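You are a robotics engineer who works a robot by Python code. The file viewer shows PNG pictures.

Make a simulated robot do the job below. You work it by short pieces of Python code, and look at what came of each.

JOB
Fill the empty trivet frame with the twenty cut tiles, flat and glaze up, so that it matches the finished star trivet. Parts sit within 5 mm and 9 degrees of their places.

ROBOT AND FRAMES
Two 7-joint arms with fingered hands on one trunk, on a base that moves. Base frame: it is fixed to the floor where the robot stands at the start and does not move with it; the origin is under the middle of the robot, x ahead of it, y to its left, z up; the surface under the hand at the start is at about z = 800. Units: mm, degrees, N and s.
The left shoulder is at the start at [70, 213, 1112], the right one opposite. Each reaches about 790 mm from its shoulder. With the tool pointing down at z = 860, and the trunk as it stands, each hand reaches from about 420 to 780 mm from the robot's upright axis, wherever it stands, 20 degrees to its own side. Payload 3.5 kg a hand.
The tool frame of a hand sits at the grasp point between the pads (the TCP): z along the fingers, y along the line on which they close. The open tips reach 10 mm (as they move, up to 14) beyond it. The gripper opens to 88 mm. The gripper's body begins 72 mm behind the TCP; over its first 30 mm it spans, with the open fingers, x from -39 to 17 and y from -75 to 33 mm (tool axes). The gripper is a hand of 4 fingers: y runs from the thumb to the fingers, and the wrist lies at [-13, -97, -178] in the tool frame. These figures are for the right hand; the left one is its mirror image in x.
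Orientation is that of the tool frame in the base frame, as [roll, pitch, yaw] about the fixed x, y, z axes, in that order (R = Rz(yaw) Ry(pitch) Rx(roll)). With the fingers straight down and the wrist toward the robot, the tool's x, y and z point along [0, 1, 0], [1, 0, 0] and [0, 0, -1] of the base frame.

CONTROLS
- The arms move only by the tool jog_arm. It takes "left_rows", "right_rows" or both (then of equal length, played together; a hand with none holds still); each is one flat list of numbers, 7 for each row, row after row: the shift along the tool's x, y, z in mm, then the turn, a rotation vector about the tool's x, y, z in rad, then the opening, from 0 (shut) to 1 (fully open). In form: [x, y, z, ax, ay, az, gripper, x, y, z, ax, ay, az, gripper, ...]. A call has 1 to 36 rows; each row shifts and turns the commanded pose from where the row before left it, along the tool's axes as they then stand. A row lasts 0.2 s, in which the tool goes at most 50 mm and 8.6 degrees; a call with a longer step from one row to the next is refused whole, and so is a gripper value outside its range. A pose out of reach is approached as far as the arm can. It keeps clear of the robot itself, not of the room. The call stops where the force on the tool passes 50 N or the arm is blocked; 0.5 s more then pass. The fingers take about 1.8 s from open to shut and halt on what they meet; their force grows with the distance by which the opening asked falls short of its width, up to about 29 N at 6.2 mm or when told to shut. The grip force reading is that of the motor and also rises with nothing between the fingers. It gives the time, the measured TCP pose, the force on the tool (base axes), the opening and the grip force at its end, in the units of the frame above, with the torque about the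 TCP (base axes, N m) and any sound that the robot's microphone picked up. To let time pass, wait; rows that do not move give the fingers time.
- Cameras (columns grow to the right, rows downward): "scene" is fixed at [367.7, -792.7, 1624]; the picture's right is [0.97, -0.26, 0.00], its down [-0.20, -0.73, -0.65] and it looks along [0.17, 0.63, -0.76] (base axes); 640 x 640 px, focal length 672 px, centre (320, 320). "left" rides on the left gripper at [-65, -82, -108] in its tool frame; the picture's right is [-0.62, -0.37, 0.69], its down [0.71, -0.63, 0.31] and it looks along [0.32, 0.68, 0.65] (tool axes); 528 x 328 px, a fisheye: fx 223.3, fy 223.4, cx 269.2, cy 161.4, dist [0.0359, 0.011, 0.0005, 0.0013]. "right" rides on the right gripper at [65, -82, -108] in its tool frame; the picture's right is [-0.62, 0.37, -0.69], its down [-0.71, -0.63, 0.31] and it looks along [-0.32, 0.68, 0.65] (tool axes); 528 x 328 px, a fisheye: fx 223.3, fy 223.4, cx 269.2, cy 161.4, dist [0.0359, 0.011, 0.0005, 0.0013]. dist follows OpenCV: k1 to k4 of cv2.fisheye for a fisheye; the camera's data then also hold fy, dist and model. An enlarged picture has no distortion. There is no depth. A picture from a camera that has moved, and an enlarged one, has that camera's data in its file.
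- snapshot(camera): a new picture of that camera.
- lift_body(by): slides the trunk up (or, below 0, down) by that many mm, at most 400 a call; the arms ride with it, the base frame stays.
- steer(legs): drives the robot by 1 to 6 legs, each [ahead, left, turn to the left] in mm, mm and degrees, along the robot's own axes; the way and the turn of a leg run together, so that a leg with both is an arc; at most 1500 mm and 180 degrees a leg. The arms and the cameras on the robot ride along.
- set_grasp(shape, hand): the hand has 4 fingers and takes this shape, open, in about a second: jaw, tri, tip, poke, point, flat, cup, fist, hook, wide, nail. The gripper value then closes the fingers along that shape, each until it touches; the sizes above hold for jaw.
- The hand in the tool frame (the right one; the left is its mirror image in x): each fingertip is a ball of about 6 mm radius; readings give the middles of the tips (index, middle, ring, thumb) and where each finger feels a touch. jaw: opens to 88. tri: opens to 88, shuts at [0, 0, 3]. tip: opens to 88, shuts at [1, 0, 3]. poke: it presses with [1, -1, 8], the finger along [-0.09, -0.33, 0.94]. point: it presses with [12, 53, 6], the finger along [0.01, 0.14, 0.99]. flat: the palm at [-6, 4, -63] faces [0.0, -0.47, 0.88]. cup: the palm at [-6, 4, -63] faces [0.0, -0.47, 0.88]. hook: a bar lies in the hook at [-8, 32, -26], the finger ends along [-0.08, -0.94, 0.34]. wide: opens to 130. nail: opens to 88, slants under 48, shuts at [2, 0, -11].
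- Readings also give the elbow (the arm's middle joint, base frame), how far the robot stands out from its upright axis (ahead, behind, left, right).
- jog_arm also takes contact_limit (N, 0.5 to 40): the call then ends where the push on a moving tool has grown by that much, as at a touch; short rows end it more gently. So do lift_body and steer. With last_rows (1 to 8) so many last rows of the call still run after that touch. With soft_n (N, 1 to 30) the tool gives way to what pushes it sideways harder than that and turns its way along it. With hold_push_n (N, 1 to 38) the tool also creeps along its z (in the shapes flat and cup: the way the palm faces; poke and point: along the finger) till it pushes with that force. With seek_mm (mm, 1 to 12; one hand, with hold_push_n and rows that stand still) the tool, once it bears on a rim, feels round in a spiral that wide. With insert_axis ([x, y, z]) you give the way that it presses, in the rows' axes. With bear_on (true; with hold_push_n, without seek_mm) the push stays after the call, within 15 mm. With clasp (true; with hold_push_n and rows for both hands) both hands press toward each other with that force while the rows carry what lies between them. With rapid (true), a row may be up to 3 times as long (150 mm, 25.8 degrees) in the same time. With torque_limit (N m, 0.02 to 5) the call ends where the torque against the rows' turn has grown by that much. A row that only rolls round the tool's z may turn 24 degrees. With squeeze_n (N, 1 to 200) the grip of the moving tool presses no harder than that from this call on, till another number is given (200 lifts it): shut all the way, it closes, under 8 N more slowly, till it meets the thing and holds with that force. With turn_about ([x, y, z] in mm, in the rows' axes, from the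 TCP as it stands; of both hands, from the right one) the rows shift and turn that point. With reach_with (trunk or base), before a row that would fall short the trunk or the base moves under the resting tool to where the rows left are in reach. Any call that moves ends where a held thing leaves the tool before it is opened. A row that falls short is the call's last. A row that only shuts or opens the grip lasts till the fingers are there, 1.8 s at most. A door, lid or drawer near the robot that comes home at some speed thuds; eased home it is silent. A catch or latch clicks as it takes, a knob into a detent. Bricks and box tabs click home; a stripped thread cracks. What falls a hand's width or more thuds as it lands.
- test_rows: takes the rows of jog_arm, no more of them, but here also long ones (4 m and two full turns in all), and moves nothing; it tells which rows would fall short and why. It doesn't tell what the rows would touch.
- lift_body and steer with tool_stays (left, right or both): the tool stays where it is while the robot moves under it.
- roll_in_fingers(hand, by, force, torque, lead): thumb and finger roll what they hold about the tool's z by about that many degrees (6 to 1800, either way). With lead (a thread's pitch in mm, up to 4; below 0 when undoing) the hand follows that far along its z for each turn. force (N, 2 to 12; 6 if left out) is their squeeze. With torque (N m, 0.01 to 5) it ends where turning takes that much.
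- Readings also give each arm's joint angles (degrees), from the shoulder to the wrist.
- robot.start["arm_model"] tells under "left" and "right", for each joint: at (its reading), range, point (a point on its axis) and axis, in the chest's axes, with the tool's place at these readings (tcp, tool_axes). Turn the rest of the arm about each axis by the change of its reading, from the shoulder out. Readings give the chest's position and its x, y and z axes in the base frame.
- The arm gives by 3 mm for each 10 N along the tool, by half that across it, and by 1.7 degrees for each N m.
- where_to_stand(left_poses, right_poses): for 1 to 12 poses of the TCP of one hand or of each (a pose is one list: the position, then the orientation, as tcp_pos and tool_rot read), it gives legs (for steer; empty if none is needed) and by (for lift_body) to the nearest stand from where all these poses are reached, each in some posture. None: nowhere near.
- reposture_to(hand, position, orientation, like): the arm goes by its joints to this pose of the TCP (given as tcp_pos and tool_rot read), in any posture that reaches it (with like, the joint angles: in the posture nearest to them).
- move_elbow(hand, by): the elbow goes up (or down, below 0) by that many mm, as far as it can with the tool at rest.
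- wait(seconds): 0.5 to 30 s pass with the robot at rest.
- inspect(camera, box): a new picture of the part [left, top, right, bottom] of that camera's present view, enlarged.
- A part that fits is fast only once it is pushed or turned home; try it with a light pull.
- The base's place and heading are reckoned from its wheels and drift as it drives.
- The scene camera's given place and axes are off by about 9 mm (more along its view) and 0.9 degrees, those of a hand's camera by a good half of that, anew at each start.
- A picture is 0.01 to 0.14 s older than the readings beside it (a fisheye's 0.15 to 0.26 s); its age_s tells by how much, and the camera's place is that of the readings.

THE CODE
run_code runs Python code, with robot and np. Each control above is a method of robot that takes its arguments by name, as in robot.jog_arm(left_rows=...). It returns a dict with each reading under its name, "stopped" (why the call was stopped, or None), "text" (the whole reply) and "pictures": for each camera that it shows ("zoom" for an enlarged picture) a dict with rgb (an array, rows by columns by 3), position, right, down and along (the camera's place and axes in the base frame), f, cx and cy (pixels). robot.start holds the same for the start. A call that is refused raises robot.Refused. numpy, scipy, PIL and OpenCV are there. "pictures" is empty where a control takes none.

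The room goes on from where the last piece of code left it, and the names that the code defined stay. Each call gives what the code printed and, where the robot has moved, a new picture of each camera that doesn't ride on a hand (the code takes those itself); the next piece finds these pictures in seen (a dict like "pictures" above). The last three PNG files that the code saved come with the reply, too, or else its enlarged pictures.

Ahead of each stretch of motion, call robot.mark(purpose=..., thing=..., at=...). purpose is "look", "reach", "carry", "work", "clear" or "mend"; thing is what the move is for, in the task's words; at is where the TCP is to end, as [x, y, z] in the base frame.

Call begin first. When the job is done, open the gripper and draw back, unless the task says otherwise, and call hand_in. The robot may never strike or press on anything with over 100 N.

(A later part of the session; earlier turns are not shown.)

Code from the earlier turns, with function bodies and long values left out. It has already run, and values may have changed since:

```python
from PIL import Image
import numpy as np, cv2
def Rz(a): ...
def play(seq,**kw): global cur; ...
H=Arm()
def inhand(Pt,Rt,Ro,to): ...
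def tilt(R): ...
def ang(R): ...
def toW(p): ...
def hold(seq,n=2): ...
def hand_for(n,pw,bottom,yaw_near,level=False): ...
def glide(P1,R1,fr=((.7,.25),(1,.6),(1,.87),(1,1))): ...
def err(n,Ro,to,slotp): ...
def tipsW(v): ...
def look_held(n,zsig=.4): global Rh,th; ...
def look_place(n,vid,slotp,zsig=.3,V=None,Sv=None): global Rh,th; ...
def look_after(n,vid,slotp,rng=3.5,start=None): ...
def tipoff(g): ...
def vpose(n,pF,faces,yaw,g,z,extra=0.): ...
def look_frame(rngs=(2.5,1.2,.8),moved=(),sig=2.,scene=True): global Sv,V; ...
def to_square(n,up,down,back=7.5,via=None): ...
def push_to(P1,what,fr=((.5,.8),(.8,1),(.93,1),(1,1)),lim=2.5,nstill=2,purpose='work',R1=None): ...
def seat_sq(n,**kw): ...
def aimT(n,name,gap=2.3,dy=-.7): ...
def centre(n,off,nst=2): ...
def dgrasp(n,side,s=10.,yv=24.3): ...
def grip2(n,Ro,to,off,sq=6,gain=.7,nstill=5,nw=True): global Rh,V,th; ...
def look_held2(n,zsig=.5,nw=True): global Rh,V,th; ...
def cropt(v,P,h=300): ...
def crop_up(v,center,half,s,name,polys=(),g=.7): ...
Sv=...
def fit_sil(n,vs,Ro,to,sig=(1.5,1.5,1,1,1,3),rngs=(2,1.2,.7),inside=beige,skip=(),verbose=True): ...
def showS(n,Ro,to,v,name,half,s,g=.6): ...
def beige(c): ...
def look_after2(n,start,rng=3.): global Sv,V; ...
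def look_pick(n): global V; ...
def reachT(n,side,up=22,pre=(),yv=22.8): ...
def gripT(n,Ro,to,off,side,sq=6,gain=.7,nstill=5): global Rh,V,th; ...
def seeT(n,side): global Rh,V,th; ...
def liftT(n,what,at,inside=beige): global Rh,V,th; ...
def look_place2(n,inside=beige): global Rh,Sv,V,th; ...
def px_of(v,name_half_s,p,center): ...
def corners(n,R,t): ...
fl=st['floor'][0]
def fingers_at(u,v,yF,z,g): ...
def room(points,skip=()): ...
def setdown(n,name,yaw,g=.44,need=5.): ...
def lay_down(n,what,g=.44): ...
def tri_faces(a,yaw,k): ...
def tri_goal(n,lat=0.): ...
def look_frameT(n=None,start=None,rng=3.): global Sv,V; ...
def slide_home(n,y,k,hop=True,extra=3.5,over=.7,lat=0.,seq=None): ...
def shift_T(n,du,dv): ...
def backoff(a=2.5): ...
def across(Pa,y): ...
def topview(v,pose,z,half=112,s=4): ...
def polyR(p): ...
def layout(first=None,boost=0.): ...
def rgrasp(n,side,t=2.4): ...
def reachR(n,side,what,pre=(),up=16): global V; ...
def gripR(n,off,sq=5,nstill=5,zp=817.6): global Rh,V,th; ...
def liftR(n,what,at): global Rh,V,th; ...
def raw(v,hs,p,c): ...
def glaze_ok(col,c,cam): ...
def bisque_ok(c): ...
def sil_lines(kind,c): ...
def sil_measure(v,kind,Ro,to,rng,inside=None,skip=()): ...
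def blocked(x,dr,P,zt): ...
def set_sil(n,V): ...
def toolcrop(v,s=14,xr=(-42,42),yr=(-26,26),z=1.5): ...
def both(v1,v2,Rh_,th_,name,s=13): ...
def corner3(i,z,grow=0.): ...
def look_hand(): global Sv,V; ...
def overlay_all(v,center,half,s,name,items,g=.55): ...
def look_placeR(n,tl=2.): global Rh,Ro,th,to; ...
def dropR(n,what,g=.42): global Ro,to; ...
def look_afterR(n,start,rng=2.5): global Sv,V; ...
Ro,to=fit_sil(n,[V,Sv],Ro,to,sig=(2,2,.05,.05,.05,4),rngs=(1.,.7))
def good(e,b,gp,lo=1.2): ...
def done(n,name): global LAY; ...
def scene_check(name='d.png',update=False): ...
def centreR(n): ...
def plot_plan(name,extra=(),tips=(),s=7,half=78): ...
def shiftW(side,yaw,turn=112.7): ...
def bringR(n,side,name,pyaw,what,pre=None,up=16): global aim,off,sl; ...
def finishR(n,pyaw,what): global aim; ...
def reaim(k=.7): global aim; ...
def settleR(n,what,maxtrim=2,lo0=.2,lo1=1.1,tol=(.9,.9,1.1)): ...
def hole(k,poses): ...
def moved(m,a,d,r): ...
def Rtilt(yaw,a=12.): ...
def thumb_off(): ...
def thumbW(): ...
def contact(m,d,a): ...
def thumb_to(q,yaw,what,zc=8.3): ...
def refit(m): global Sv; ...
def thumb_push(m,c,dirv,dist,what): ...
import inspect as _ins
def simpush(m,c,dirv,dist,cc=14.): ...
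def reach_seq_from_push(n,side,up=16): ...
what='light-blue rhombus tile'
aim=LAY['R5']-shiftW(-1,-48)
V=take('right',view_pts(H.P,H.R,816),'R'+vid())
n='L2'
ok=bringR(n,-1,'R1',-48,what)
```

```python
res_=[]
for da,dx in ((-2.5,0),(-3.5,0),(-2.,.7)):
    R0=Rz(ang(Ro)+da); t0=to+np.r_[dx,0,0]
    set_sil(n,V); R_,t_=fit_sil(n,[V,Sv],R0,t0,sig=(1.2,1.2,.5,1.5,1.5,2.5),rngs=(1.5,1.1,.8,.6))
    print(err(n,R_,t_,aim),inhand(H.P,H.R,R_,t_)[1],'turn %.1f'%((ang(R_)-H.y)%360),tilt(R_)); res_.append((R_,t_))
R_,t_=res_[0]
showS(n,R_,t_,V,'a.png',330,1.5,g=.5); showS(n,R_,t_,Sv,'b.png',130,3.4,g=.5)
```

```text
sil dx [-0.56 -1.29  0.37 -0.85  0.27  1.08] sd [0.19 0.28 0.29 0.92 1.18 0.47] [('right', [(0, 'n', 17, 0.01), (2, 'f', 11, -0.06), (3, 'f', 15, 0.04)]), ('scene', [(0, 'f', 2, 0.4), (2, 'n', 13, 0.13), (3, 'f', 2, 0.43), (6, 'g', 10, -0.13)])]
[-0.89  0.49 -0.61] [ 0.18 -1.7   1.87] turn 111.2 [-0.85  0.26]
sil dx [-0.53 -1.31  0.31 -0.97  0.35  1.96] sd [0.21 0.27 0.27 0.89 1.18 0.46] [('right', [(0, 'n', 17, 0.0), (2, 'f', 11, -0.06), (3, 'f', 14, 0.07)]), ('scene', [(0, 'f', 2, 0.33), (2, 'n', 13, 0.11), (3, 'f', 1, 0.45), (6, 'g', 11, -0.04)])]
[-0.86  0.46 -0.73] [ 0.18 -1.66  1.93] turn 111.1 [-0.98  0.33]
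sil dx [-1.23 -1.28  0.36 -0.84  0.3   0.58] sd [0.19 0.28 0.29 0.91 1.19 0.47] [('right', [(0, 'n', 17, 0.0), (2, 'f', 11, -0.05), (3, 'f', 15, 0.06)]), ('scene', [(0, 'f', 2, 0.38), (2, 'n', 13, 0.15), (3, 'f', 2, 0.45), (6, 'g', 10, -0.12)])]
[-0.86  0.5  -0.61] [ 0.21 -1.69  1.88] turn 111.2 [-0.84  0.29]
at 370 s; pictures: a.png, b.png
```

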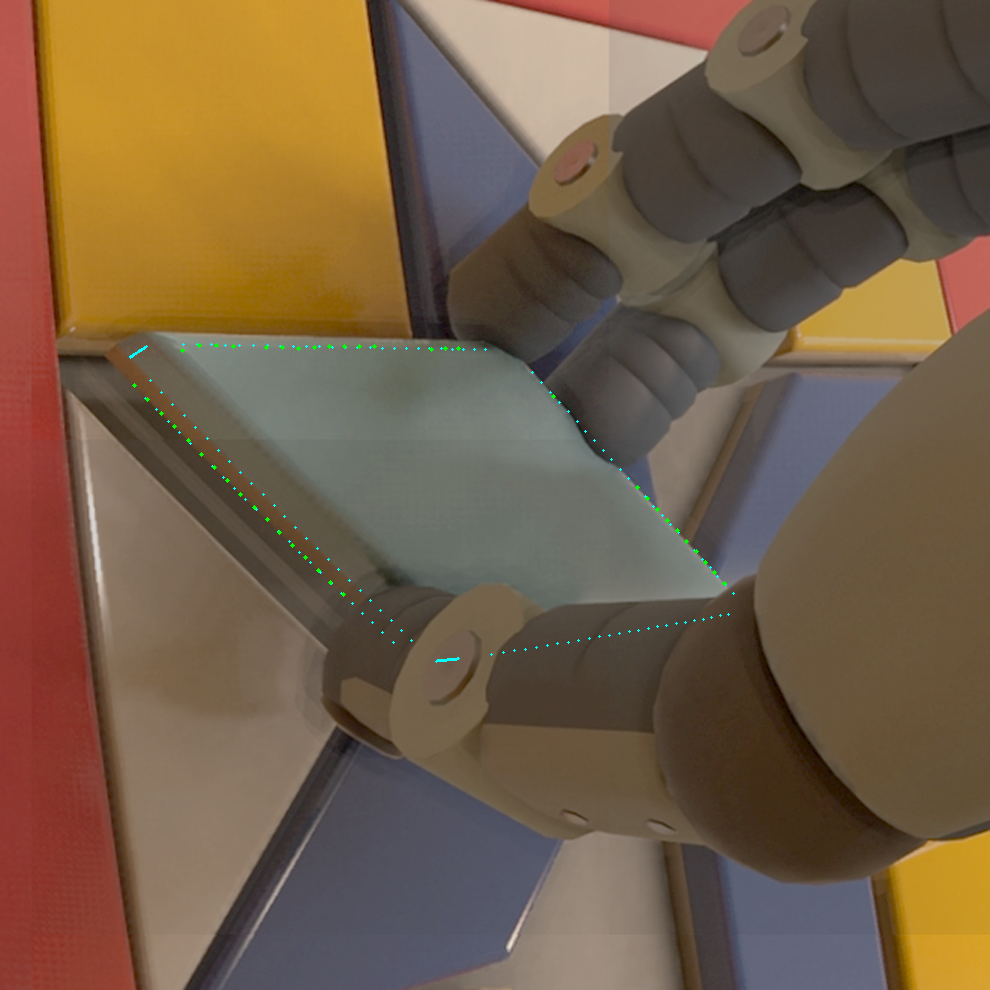

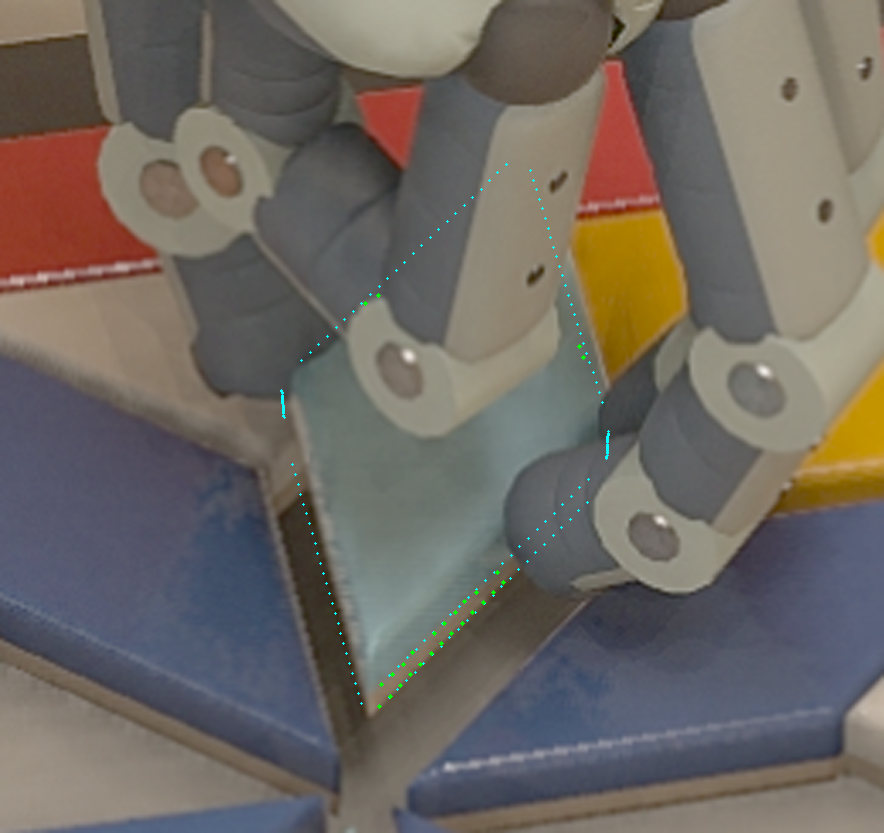

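```python
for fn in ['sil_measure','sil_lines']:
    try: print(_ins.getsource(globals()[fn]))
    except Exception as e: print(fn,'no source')
im=np.array(Image.open('a.png')).astype(float)
for y in range(322,356,2): print(y,im[y,280:300].mean(0).round())
```

```text
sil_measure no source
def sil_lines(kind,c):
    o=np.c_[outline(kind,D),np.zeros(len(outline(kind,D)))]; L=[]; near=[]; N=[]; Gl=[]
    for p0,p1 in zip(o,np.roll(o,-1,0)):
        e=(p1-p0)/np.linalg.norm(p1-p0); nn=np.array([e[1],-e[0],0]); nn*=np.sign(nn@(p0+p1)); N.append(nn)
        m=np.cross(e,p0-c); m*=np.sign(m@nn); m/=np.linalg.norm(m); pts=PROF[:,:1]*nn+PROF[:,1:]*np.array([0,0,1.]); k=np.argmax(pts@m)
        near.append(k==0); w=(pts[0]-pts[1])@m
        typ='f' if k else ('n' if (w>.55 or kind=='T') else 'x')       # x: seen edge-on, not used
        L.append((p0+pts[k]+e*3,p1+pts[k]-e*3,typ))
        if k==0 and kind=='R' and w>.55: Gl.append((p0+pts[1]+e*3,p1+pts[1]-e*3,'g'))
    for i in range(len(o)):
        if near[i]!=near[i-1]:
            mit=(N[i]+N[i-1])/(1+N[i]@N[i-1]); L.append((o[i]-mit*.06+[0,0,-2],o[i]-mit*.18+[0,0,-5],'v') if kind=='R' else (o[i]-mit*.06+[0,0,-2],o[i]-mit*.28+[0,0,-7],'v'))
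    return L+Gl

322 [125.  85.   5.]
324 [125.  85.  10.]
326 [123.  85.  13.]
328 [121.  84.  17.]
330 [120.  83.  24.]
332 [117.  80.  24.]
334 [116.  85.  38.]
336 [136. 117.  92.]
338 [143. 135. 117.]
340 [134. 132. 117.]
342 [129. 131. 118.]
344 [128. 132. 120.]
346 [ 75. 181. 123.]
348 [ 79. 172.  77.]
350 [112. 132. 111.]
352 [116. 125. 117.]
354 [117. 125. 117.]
at 370 s; pictures: none, as the robot has not moved
```

```python
def glaze_ok(col,c,cam):
    r,g,b=c+1.
    if col=='db': return b>(.97 if cam!='scene' else 1.07)*g and b>.8*r
    if col=='lb': return g>.9*r and b>.74*g and g>28
    return beige(c)
R1_,t1_=res_[0]; res2=[]
for d in ([1.3,1.3,0],[1.8,1.8,0],[.8,.8,0]):
    set_sil(n,V); R_,t_=fit_sil(n,[V,Sv],R1_,t1_+d,sig=(1.2,1.2,.5,1.5,1.5,2.5),rngs=(1.1,.8,.6))
    print(err(n,R_,t_,aim),inhand(H.P,H.R,R_,t_)[1],'turn %.1f'%((ang(R_)-H.y)%360),tilt(R_)); res2.append((R_,t_))
R_,t_=res2[0]
set_sil(n,V); R_,t_=fit_sil(n,[V,Sv],R_,t_,sig=(1.2,1.2,.5,1.5,1.5,2.5),rngs=(.8,.6))
showS(n,R_,t_,V,'a.png',330,1.5,g=.5); showS(n,R_,t_,Sv,'b.png',130,3.4,g=.5)
```

```text
sil dx [-0.32 -0.39  0.04  0.04  0.08 -0.02] sd [0.16 0.27 0.28 0.9  1.19 0.46] [('right', [(0, 'n', 17, 0.01), (2, 'f', 11, -0.01), (3, 'f', 17, 0.01)]), ('scene', [(0, 'f', 4, 0.43), (2, 'n', 12, 0.1), (3, 'f', 1, -0.43), (6, 'g', 9, -0.16)])]
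[ 0.04  1.44 -0.63] [ 1.51 -1.68  1.84] turn 111.2 [-0.82  0.34]
sil dx [-0.81 -0.91  0.    0.05  0.08 -0.03] sd [0.17 0.28 0.29 0.9  1.17 0.46] [('right', [(0, 'n', 17, -0.0), (2, 'f', 12, -0.01), (3, 'f', 17, 0.01)]), ('scene', [(0, 'f', 4, 0.35), (2, 'n', 12, 0.16), (3, 'f', 1, -0.6), (6, 'g', 9, -0.15)])]
[ 0.05  1.42 -0.63] [ 1.51 -1.66  1.87] turn 111.2 [-0.81  0.34]
sil dx [ 0.15  0.03 -0.03 -0.08  0.12 -0.13] sd [0.16 0.25 0.26 0.84 1.19 0.43] [('right', [(0, 'n', 17, 0.0), (2, 'f', 11, -0.01), (3, 'f', 17, 0.0)]), ('scene', [(0, 'f', 4, 0.27), (2, 'n', 12, 0.11), (6, 'g', 9, -0.17)])]
[ 0.02  1.36 -0.74] [ 1.44 -1.64  1.9 ] turn 111.1 [-0.93  0.39]
sil dx [-0.02 -0.04 -0.03 -0.01  0.08 -0.05] sd [0.16 0.26 0.28 0.9  1.19 0.46] [('right', [(0, 'n', 17, 0.0), (2, 'f', 11, -0.01), (3, 'f', 17, 0.01)]), ('scene', [(0, 'f', 4, 0.37), (2, 'n', 12, 0.09), (6, 'g', 9, -0.17)])]
at 370 s; pictures: a.png, b.png
```

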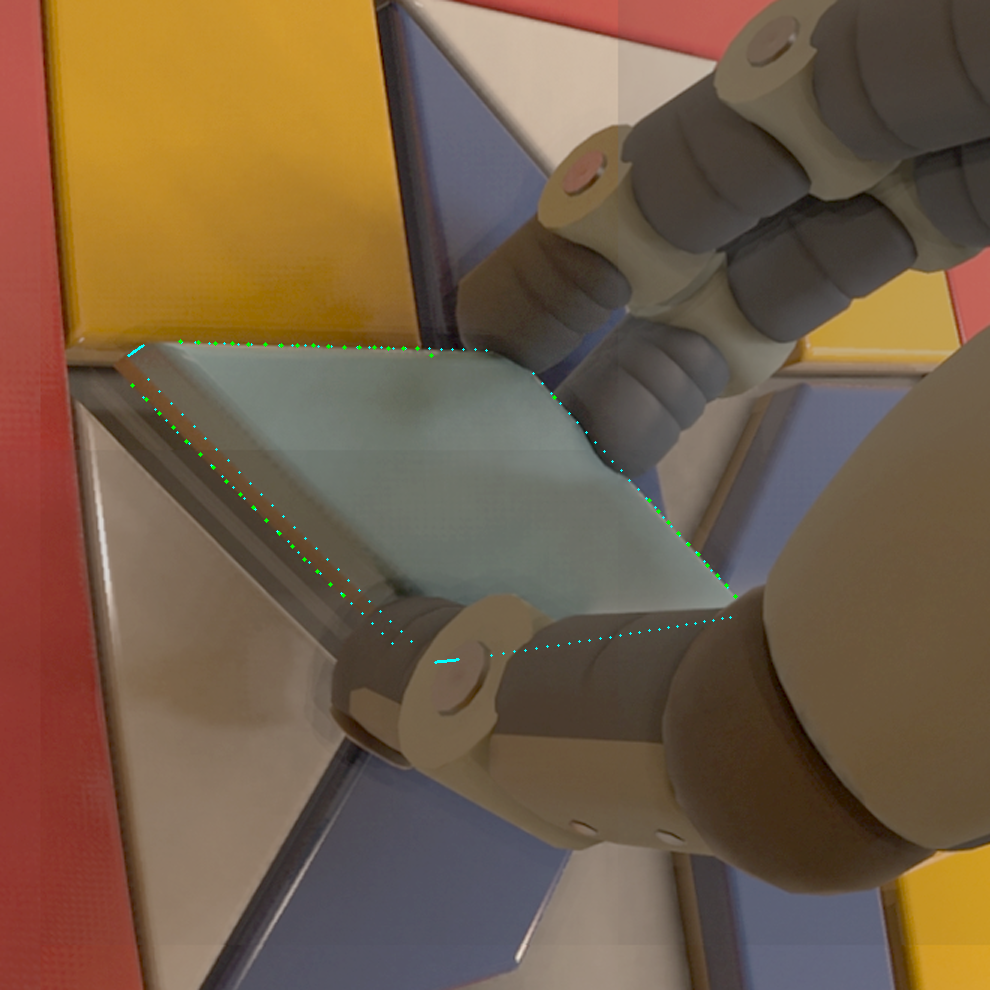

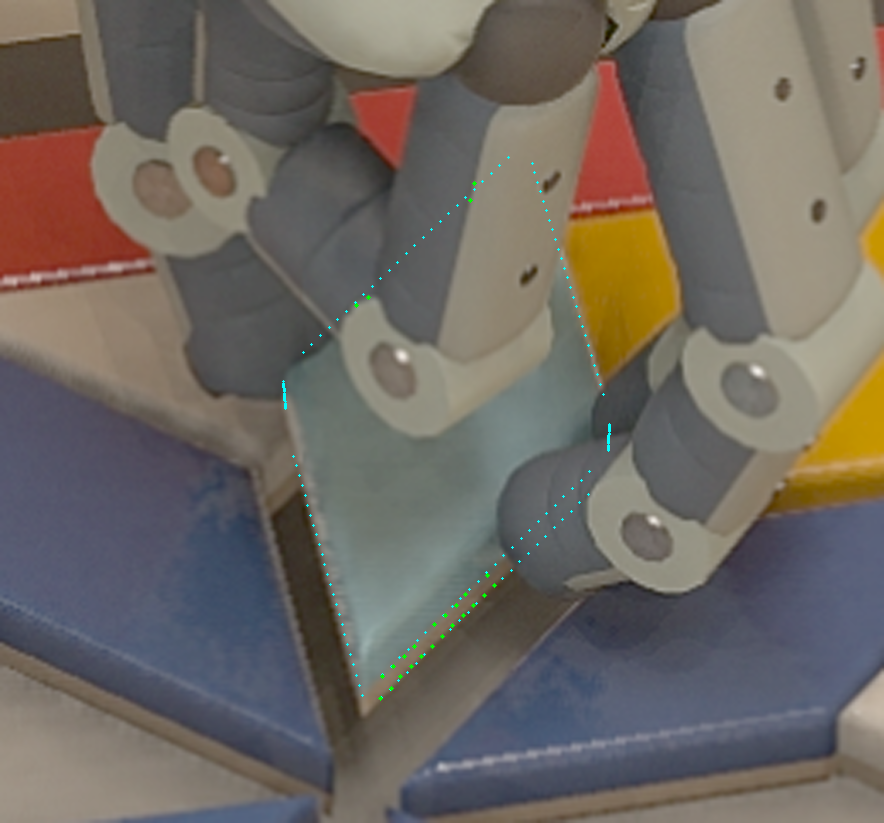

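```python
Ro,to=R_,t_; Rh,th=inhand(H.P,H.R,Ro,to)
e,g0,g1=reaim()
def trimR(n,z=19.1,gain=.85):
    P1,R1,y1=hand_for(n,toW(aim),9.,H.y); P1[2]=fl+z; P1=H.P+(P1-H.P)*[gain,gain,1]
    e=err(n,Ro,to,aim)
    if abs(e[2])<.7: R1=H.R
    print('trim',P1-H.P); dz=P1[2]-H.P[2]
    fr=((.7,.55),(1,1)) if dz<-2 else ((.35,1),(1,1)) if dz>.8 else ((1,1),)
    r=play(hold(glide(P1,R1,fr),2))
    look_placeR(n,tl=1.2); return reaim()
trimR(n)
```

```text
to aim [0.03 1.39 0.47] gaps now {'S4': 1.1, 'Q1': 1.6, 'T2': 1.8, 'D3': 4.6, 'D4': 3.4, 'D1': 2.7, 'D2': 4.9, 'L1': 3.8} expected after the drop {'S4': 1.5, 'Q1': 2.4, 'T2': 1.4, 'D3': 4.6, 'D4': 3.6, 'D1': 1.9, 'D2': 4.3, 'L1': 3.8}
trim [-0.1  -1.18 -2.24]
t 370.9 rows 4 P [569.07  94.22 831.94] yaw -46.2 meas-bel [-0.27 -1.42 -0.74] [-0.02  0.08 -0.56] F [-0.1, 0.3, 0.4] gap 21.3 gf 5.2
vis-bel [ 0.48 -1.22  0.47] TCP over floor 19.6
sil dx [ 0.16 -0.09 -0.03 -0.13  0.14 -0.84] sd [0.15 0.21 0.21 0.7  0.99 0.36] [('right', [(0, 'n', 17, -0.0), (1, 'f', 5, 0.89), (2, 'f', 11, -0.01), (3, 'f', 19, -0.0)]), ('scene', [(0, 'f', 5, 0.27), (2, 'n', 12, 0.09), (3, 'f', 1, 0.26), (6, 'g', 6, -0.51)])]
 err [ 0.7  -1.06 -0.77] bottom 9.68 tilt [-0.88  0.6 ] in hand [ 1.52 -1.48  1.9 ] turn 110.3 {'S4': 3.8, 'Q1': 0.6, 'T2': 4.2, 'D3': 3.2, 'D4': 1.1, 'D1': 2.8, 'D2': 4.8, 'L1': 2.9}
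 to aim [ 0.7  -1.06 -0.65] gaps now {'S4': 3.8, 'Q1': 0.6, 'T2': 4.2, 'D3': 3.2, 'D4': 1.1, 'D1': 2.8, 'D2': 4.8, 'L1': 2.9} expected after the drop {'S4': 4.2, 'Q1': 1.6, 'T2': 4.1, 'D3': 3.1, 'D4': 1.3, 'D1': 2.3, 'D2': 4.3, 'L1': 2.5}
at 371 s; pictures: scene, a.png, b.png
```

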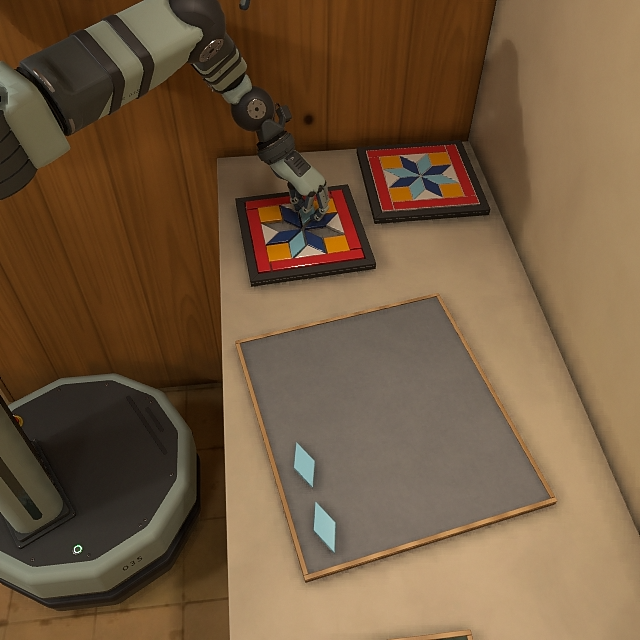

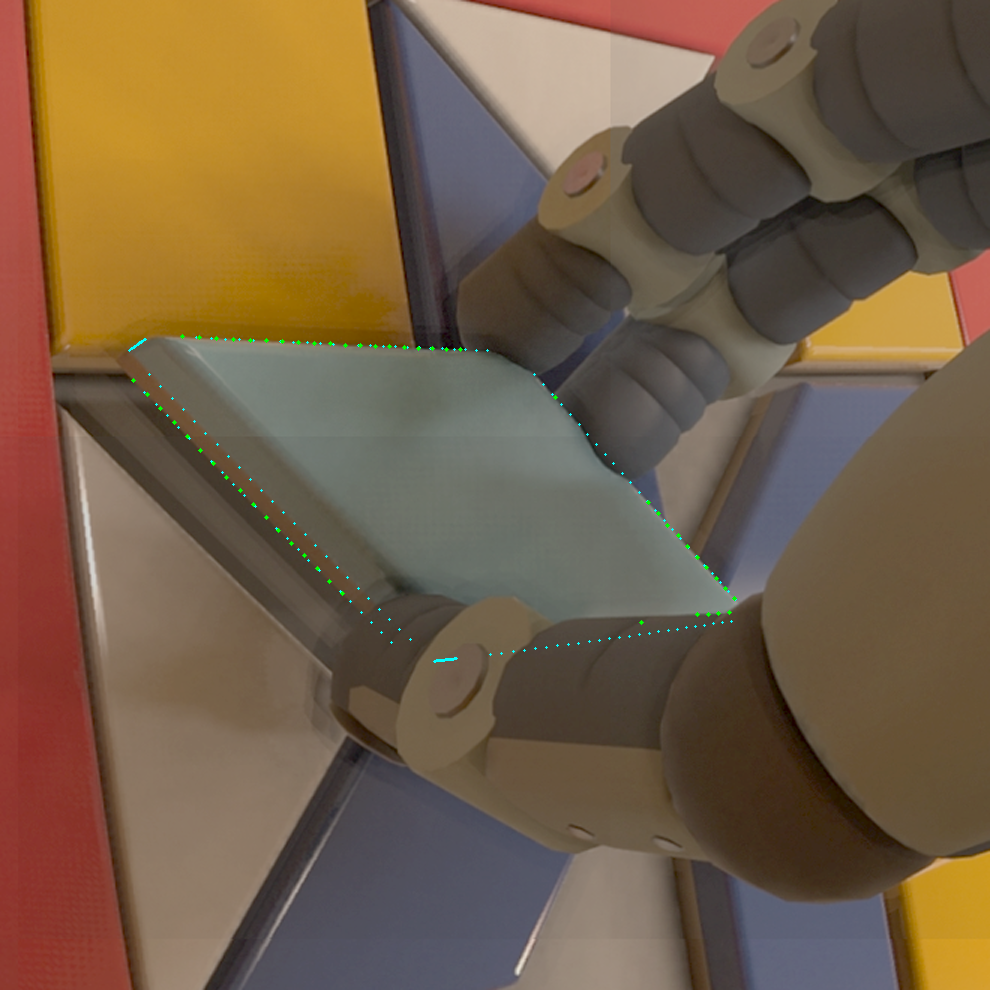

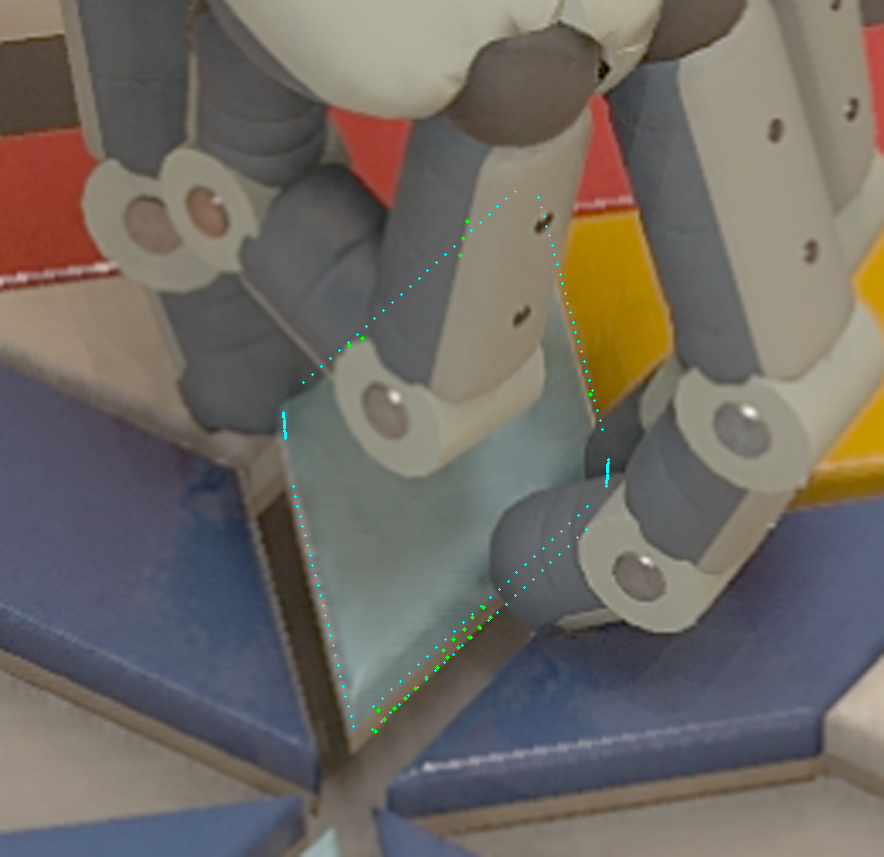

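```python
dropR(n,what,g=.44)
```

```text
t 372.5 rows 2 P [569.54  93.   832.41] yaw -46.6 meas-bel [-0.74 -0.1  -1.01] [-0.07  0.06 -0.05] F [0.2, 0.7, 0.7] gap 38.4 gf 0.1
touch None []
hand vis-bel [-0.33 -0.38 -0.1 ]
sil dx [-1.21 -0.81  0.   -0.    0.    0.26] sd [0.1  0.15 0.05 0.05 0.05 0.25] [('right', [(0, 'n', 7, -0.06), (1, 'f', 19, -0.22), (2, 'f', 21, -0.14), (3, 'f', 21, -0.06), (4, 'v', 3, -0.27), (6, 'g', 20, -0.06)]), ('scene', [(0, 'f', 13, 0.0), (2, 'n', 2, 0.16), (3, 'f', 7, 0.01), (4, 'v', 3, -0.46), (5, 'v', 1, -0.15)])]
 FLAT fit: err [ 0.22 -1.26 -0.69] gaps {'S4': 4.6, 'Q1': 1.9, 'T2': 4.0, 'D3': 3.2, 'D4': 1.3, 'D1': 1.8, 'D2': 3.8, 'L1': 2.3} shift on release [-1.17 -0.87  0.26] hand yaw -47
at 373 s; pictures: scene, a.png, b.png
```

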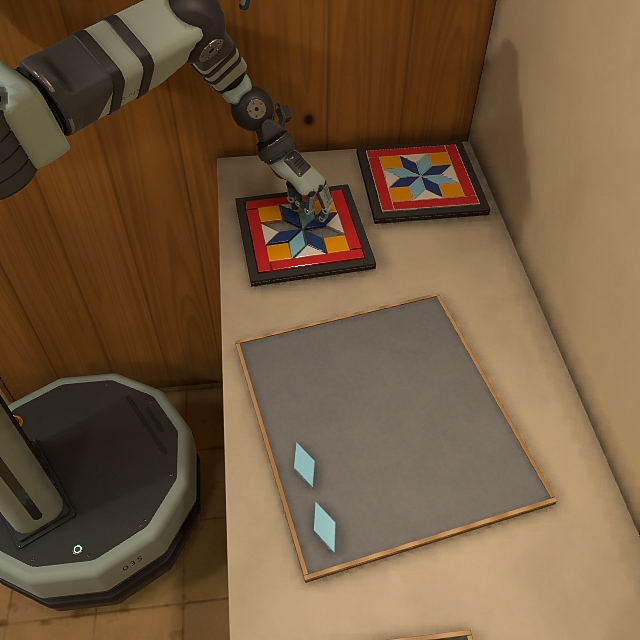

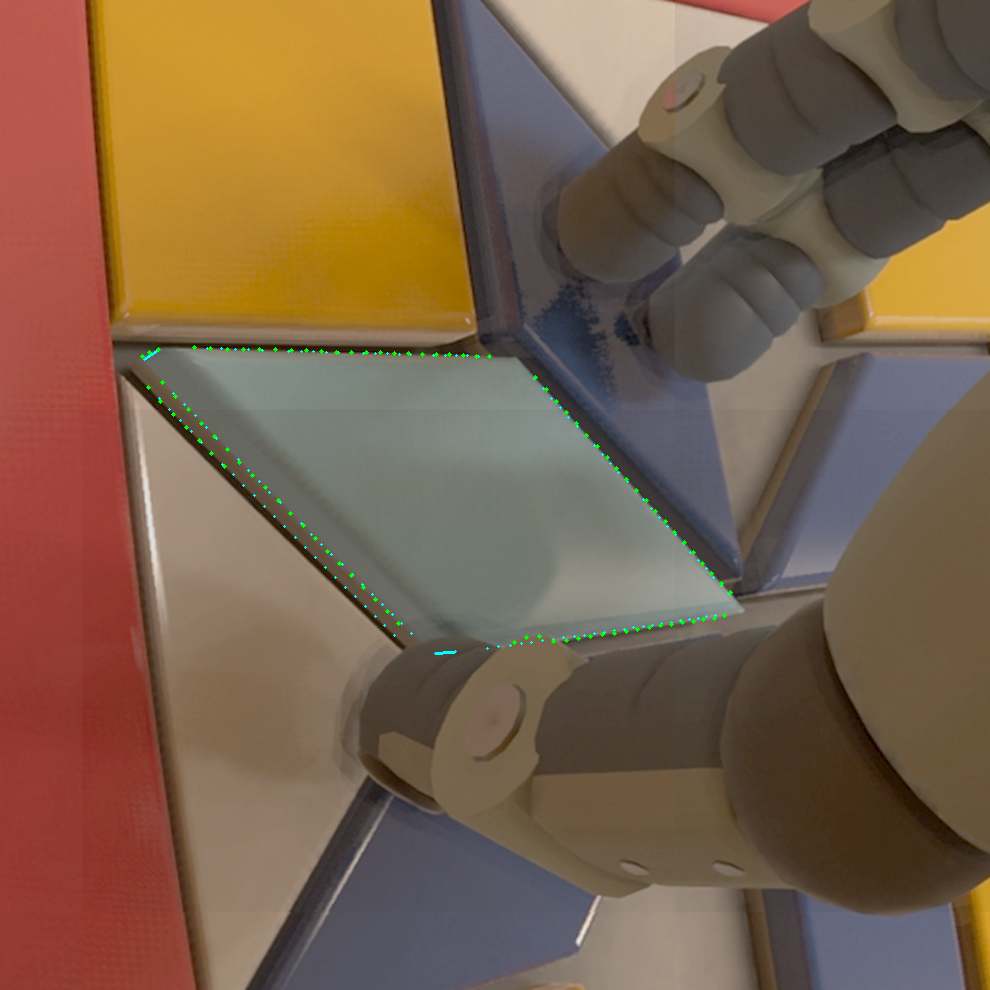

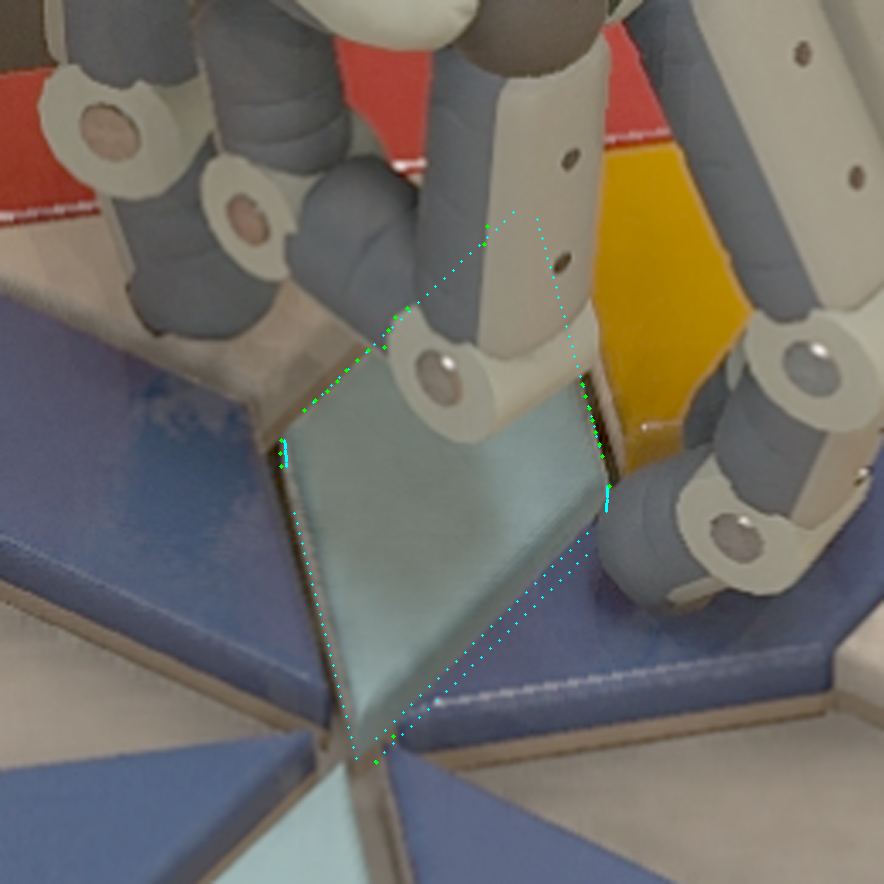

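```python
done(n,'R1')
n='L3'; ok=bringR(n,-1,'R3',42,what); print(ok)
```

```text
('L2', -1, array([-1.43, -0.24,  0.26]))
least gap 1.33
R3 [-1.02  1.34 -0.22] {'S2': 2.3, 'Q2': 1.8, 'T3': 3.3, 'D1': 2.1, 'D2': 1.6, 'L2': 3.0}
R7 [ 1.68 -1.28 -0.2 ] {'S1': 1.6, 'Q3': 2.0, 'T4': 2.5, 'D3': 1.3, 'D4': 1.4, 'L2': 3.4}
t 377.4 rows 24 P [ 449.23 -385.38  819.6 ] yaw -17.9 meas-bel [ 0.47 -0.52 -0.2 ] [ 0.    0.   -0.13] F [-0.5, 0.7, 1.7] gap 37.6 gf 0.1
touch None
R224 69 mad 0.05 out 0.00
view R224 [-0.27  0.69  0.59 -0.02 -0.01  0.01] sd [0.24 0.38 0.42 0.13 0.13 0.12] {'L3': 69}
vis-bel [ 0.09 -0.2   0.4 ]
tile in tool [ 2.56 -0.95  3.2 ] wanted [ 2.4 -0.8] z 820.0026109622994
t 379.3 rows 6 P [ 449.32 -385.58  817.6 ] yaw -17.9 meas-bel [ 0.78  0.08 -0.5 ] [ 0.    0.   -0.13] F [0.2, 0.8, 2.3] gap 21.8 gf 5.7
tips [[6.8, 16.0, 3.1], [-7.6, 15.2, 4.1], [-21.1, -5.4, -52.4], [-0.2, -20.5, 2.9]] touch [[6.7, 12.0, 2.9], [-7.6, 12.6, 4.5], None, [1.1, -18.8, 4.9]] Fmean [-0.62, 0.07, 2.86]
vis-bel [0.61 0.06 0.27] points 3
tile L3 dx [-0.48  0.11 -0.51  0.25  0.08 -1.92] sd [0.26 0.31 0.46 0.42 0.49 0.28] [[(0, 18, 0.01), (1, 11, 0.49), (2, 13, 0.03), (3, 23, 0.05)]]
moved [-0.48  0.11] -1.92
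IN HAND [ 2.28 -2.01  1.58] turn 110.68
t 380.8 rows 7 P [ 449.32 -385.58  828.6 ] yaw -17.9 meas-bel [ 0.08  0.88 -0.4 ] [ 0.    0.   -0.13] F [0.1, 0.4, 0.4] gap 21.4 gf 5.3
[[6.8, 16.0, 3.1], [-7.7, 16.1, 4.2], [-20.8, -4.3, -53.6], [-0.2, -20.5, 2.9]] [[6.7, 11.9, 2.8], [-7.0, 11.6, 4.4], None, [-0.1, -15.7, 3.3]]
vis-bel [ 1.21  1.37 -0.49]
tile L3 dx [ 0.2   0.16 -0.15  1.27  0.25  1.  ] sd [0.22 0.27 0.38 0.61 1.14 0.37] [[(0, 19, -0.01), (1, 10, 0.49), (2, 14, -0.0), (3, 24, 0.07)]]
IN HAND [ 2.5  -1.87  1.73] turn 111.67 tilt [1.57 0.35] clear 9.6
t 385.5 rows 23 P [520.67  79.77 833.34] yaw 43.0 meas-bel [-2.37 -0.97 -0.84] [-0.07  0.07  0.53] F [-1.1, 0.3, 0.5] gap 21.1 gf 4.8
touch [[7.2, 12.8, 2.6], [-8.3, 11.0, 3.9], None, [-0.1, -14.5, 3.2]] q [110.8, 23.9, 21.2, 111.7, 4.5, 29.5, -41.9] elbow [442.0, -133.6, 1274.8]
vis-bel [-3.   -1.13 -0.81] TCP over floor 19.7
sil dx [ 0.4  -0.32  0.22  1.    0.85  1.03] sd [0.25 0.2  0.24 1.11 0.67 0.47] [('right', [(0, 'n', 18, -0.09), (1, 'f', 9, 0.36), (2, 'f', 10, 0.07), (3, 'f', 14, 0.17), (6, 'g', 16, -0.06)]), ('scene', [(0, 'n', 12, 0.02), (1, 'n', 21, 0.15), (2, 'f', 11, -0.15), (3, 'f', 1, -0.05), (4, 'v', 1, 0.26), (5, 'v', 3, -0.74), (6, 'g', 7, 0.02), (7, 'g', 21, -0.15)])]
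 err [-2.53 -1.6   1.47] bottom 10.19 tilt [1.35 2.49] in hand [ 1.99 -1.8   1.51] turn 112.7 {'S2': -1.2, 'Q2': 2.5, 'T3': -0.2, 'D1': 4.0, 'D2': 0.7, 'L2': 5.6}
 to aim [-2.68 -1.34  0.74] gaps now {'S2': -1.2, 'Q2': 2.5, 'T3': -0.2, 'D1': 4.0, 'D2': 0.7} expected after the drop {'S2': -0.3, 'Q2': 3.4, 'T3': 0.4, 'D2': -0.0}
True
at 386 s; pictures: scene, c.png, a.png, b.png
```

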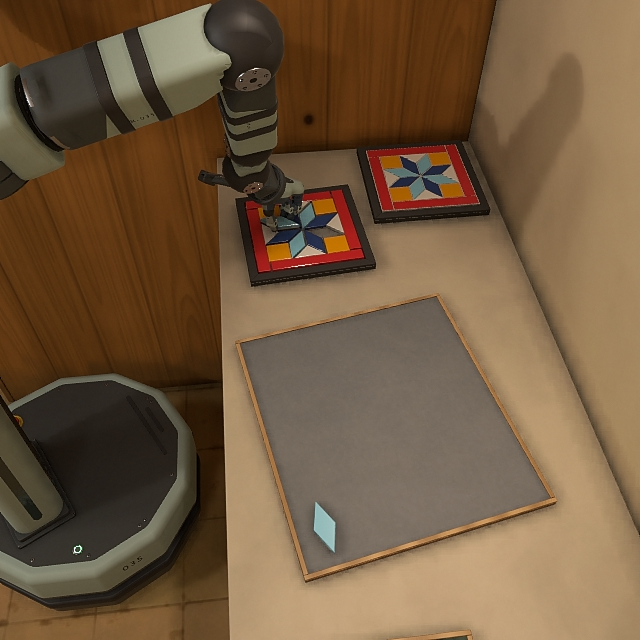

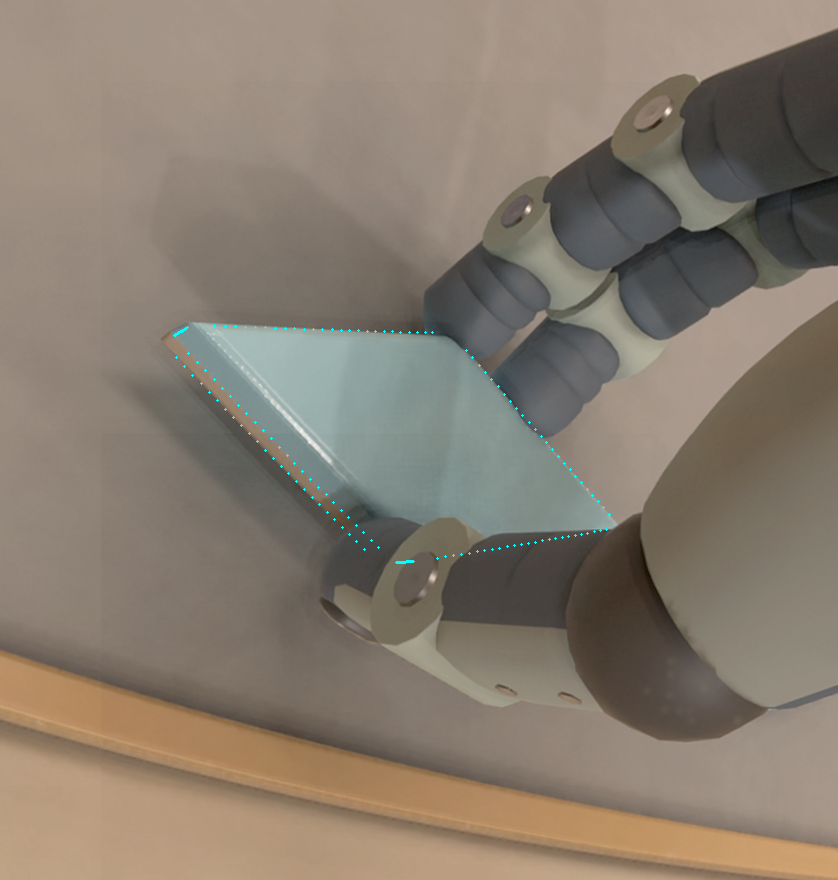

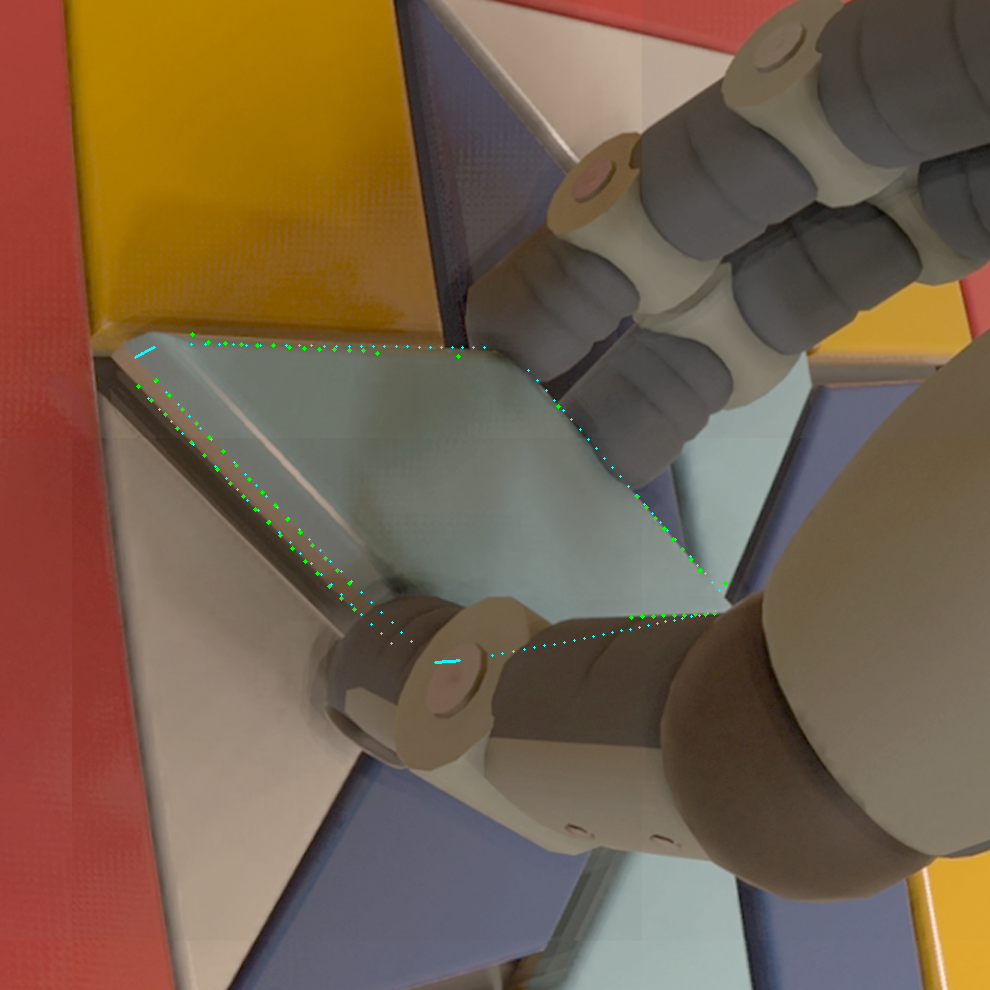

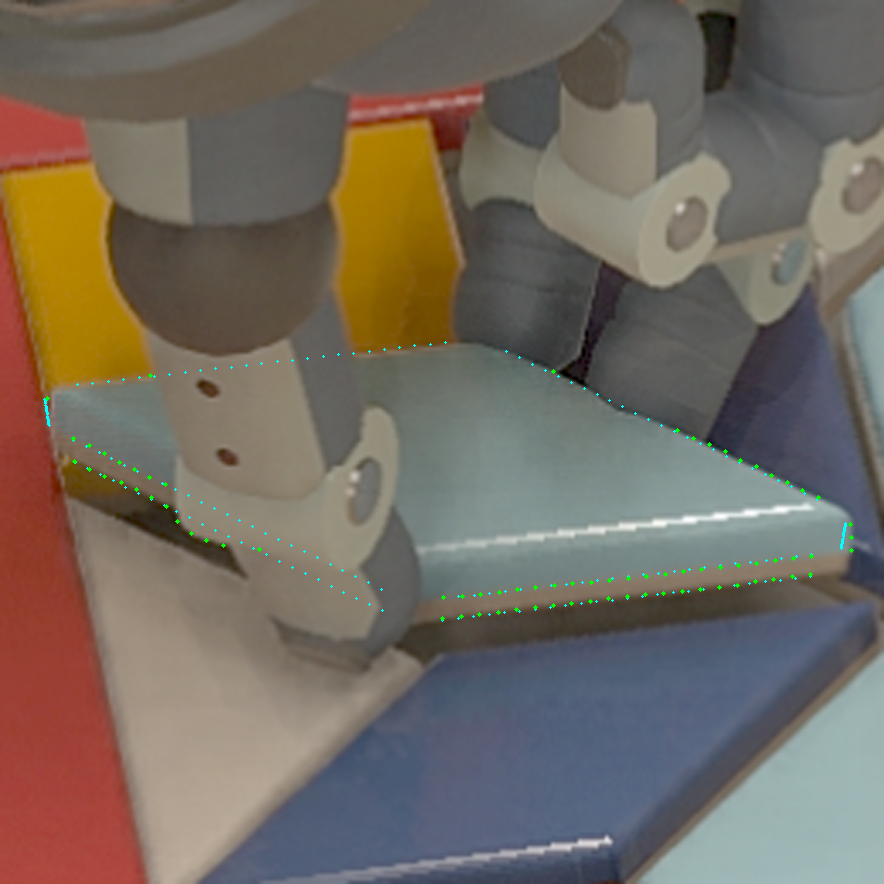

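```python
def refit_held(cands=((0,0),(-2,.6),(-2.5,1.),(-1,1.)),pick=None):
    out=[]
    for da,dx in cands:
        set_sil(n,V); R_,t_=fit_sil(n,[V,Sv],Rz(da)@Ro,to+H.R@np.r_[dx,0,0],sig=(1.2,1.2,.5,1.2,1.2,2.5),rngs=(1.1,.8,.6),verbose=False)
        R_,t_=fit_sil(n,[V,Sv],R_,t_,sig=(1.2,1.2,.5,1.2,1.2,2.5),rngs=(.6,.5))
        print('  ->',err(n,R_,t_,aim),inhand(H.P,H.R,R_,t_)[1],'turn %.1f'%((ang(R_)-H.y)%360),tilt(R_)); out.append((R_,t_))
    return out
out=refit_held()
R_,t_=out[2]; set_sil(n,V); R_,t_=fit_sil(n,[V,Sv],R_,t_,sig=(1.2,1.2,.5,1.2,1.2,2.5),rngs=(.5,),verbose=False)
showS(n,R_,t_,V,'a.png',330,1.5,g=.5); showS(n,R_,t_,Sv,'b.png',130,3.4,g=.5)
```

```text
sil dx [-0.11 -0.04  0.07  0.16  0.   -0.07] sd [0.25 0.22 0.26 0.91 0.64 0.52] [('right', [(0, 'n', 18, -0.06), (1, 'f', 6, 0.3), (2, 'f', 9, 0.04), (3, 'f', 12, 0.09), (6, 'g', 16, -0.0)]), ('scene', [(0, 'n', 10, 0.0), (1, 'n', 21, 0.15), (2, 'f', 11, -0.32), (3, 'f', 1, 0.01), (4, 'v', 1, 0.46), (5, 'v', 2, -0.78), (6, 'g', 7, 0.0), (7, 'g', 21, -0.14)])]
  -> [-2.82 -1.49  0.77] [ 1.99 -2.    1.32] turn 112.7 [1.75 2.56]
sil dx [-0.05 -0.07  0.08  0.16 -0.01 -0.  ] sd [0.25 0.23 0.26 0.92 0.64 0.51] [('right', [(0, 'n', 18, -0.06), (1, 'f', 6, 0.3), (2, 'f', 9, 0.03), (3, 'f', 12, 0.12), (6, 'g', 16, -0.0)]), ('scene', [(0, 'n', 10, -0.0), (1, 'n', 21, 0.15), (2, 'f', 11, -0.21), (3, 'f', 1, 0.02), (4, 'v', 1, 0.47), (5, 'v', 2, -0.78), (6, 'g', 7, 0.0), (7, 'g', 21, -0.12)])]
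  -> [-2.83 -1.49  0.73] [ 2.   -2.01  1.32] turn 112.7 [1.75 2.53]
sil dx [-0.02 -0.07  0.08  0.18  0.03  0.06] sd [0.25 0.22 0.26 0.91 0.64 0.51] [('right', [(0, 'n', 18, -0.05), (1, 'f', 6, 0.31), (2, 'f', 9, 0.04), (3, 'f', 12, 0.13), (6, 'g', 16, 0.0)]), ('scene', [(0, 'n', 10, 0.01), (1, 'n', 21, 0.15), (2, 'f', 11, -0.33), (3, 'f', 1, 0.01), (4, 'v', 1, 0.47), (5, 'v', 2, -0.79), (6, 'g', 7, 0.01), (7, 'g', 21, -0.14)])]
  -> [-2.84 -1.48  0.73] [ 2.01 -2.01  1.32] turn 112.7 [1.77 2.52]
sil dx [-0.02 -0.09  0.09  0.16  0.02  0.03] sd [0.25 0.22 0.26 0.91 0.64 0.52] [('right', [(0, 'n', 18, -0.05), (1, 'f', 6, 0.3), (2, 'f', 9, 0.04), (3, 'f', 12, 0.09), (6, 'g', 16, 0.0)]), ('scene', [(0, 'n', 10, 0.01), (1, 'n', 21, 0.15), (2, 'f', 11, -0.33), (3, 'f', 1, 0.01), (4, 'v', 1, 0.48), (5, 'v', 2, -0.79), (6, 'g', 7, 0.01), (7, 'g', 21, -0.14)])]
  -> [-2.83 -1.49  0.78] [ 2.   -2.01  1.31] turn 112.8 [1.78 2.56]
at 386 s; pictures: a.png, b.png
```

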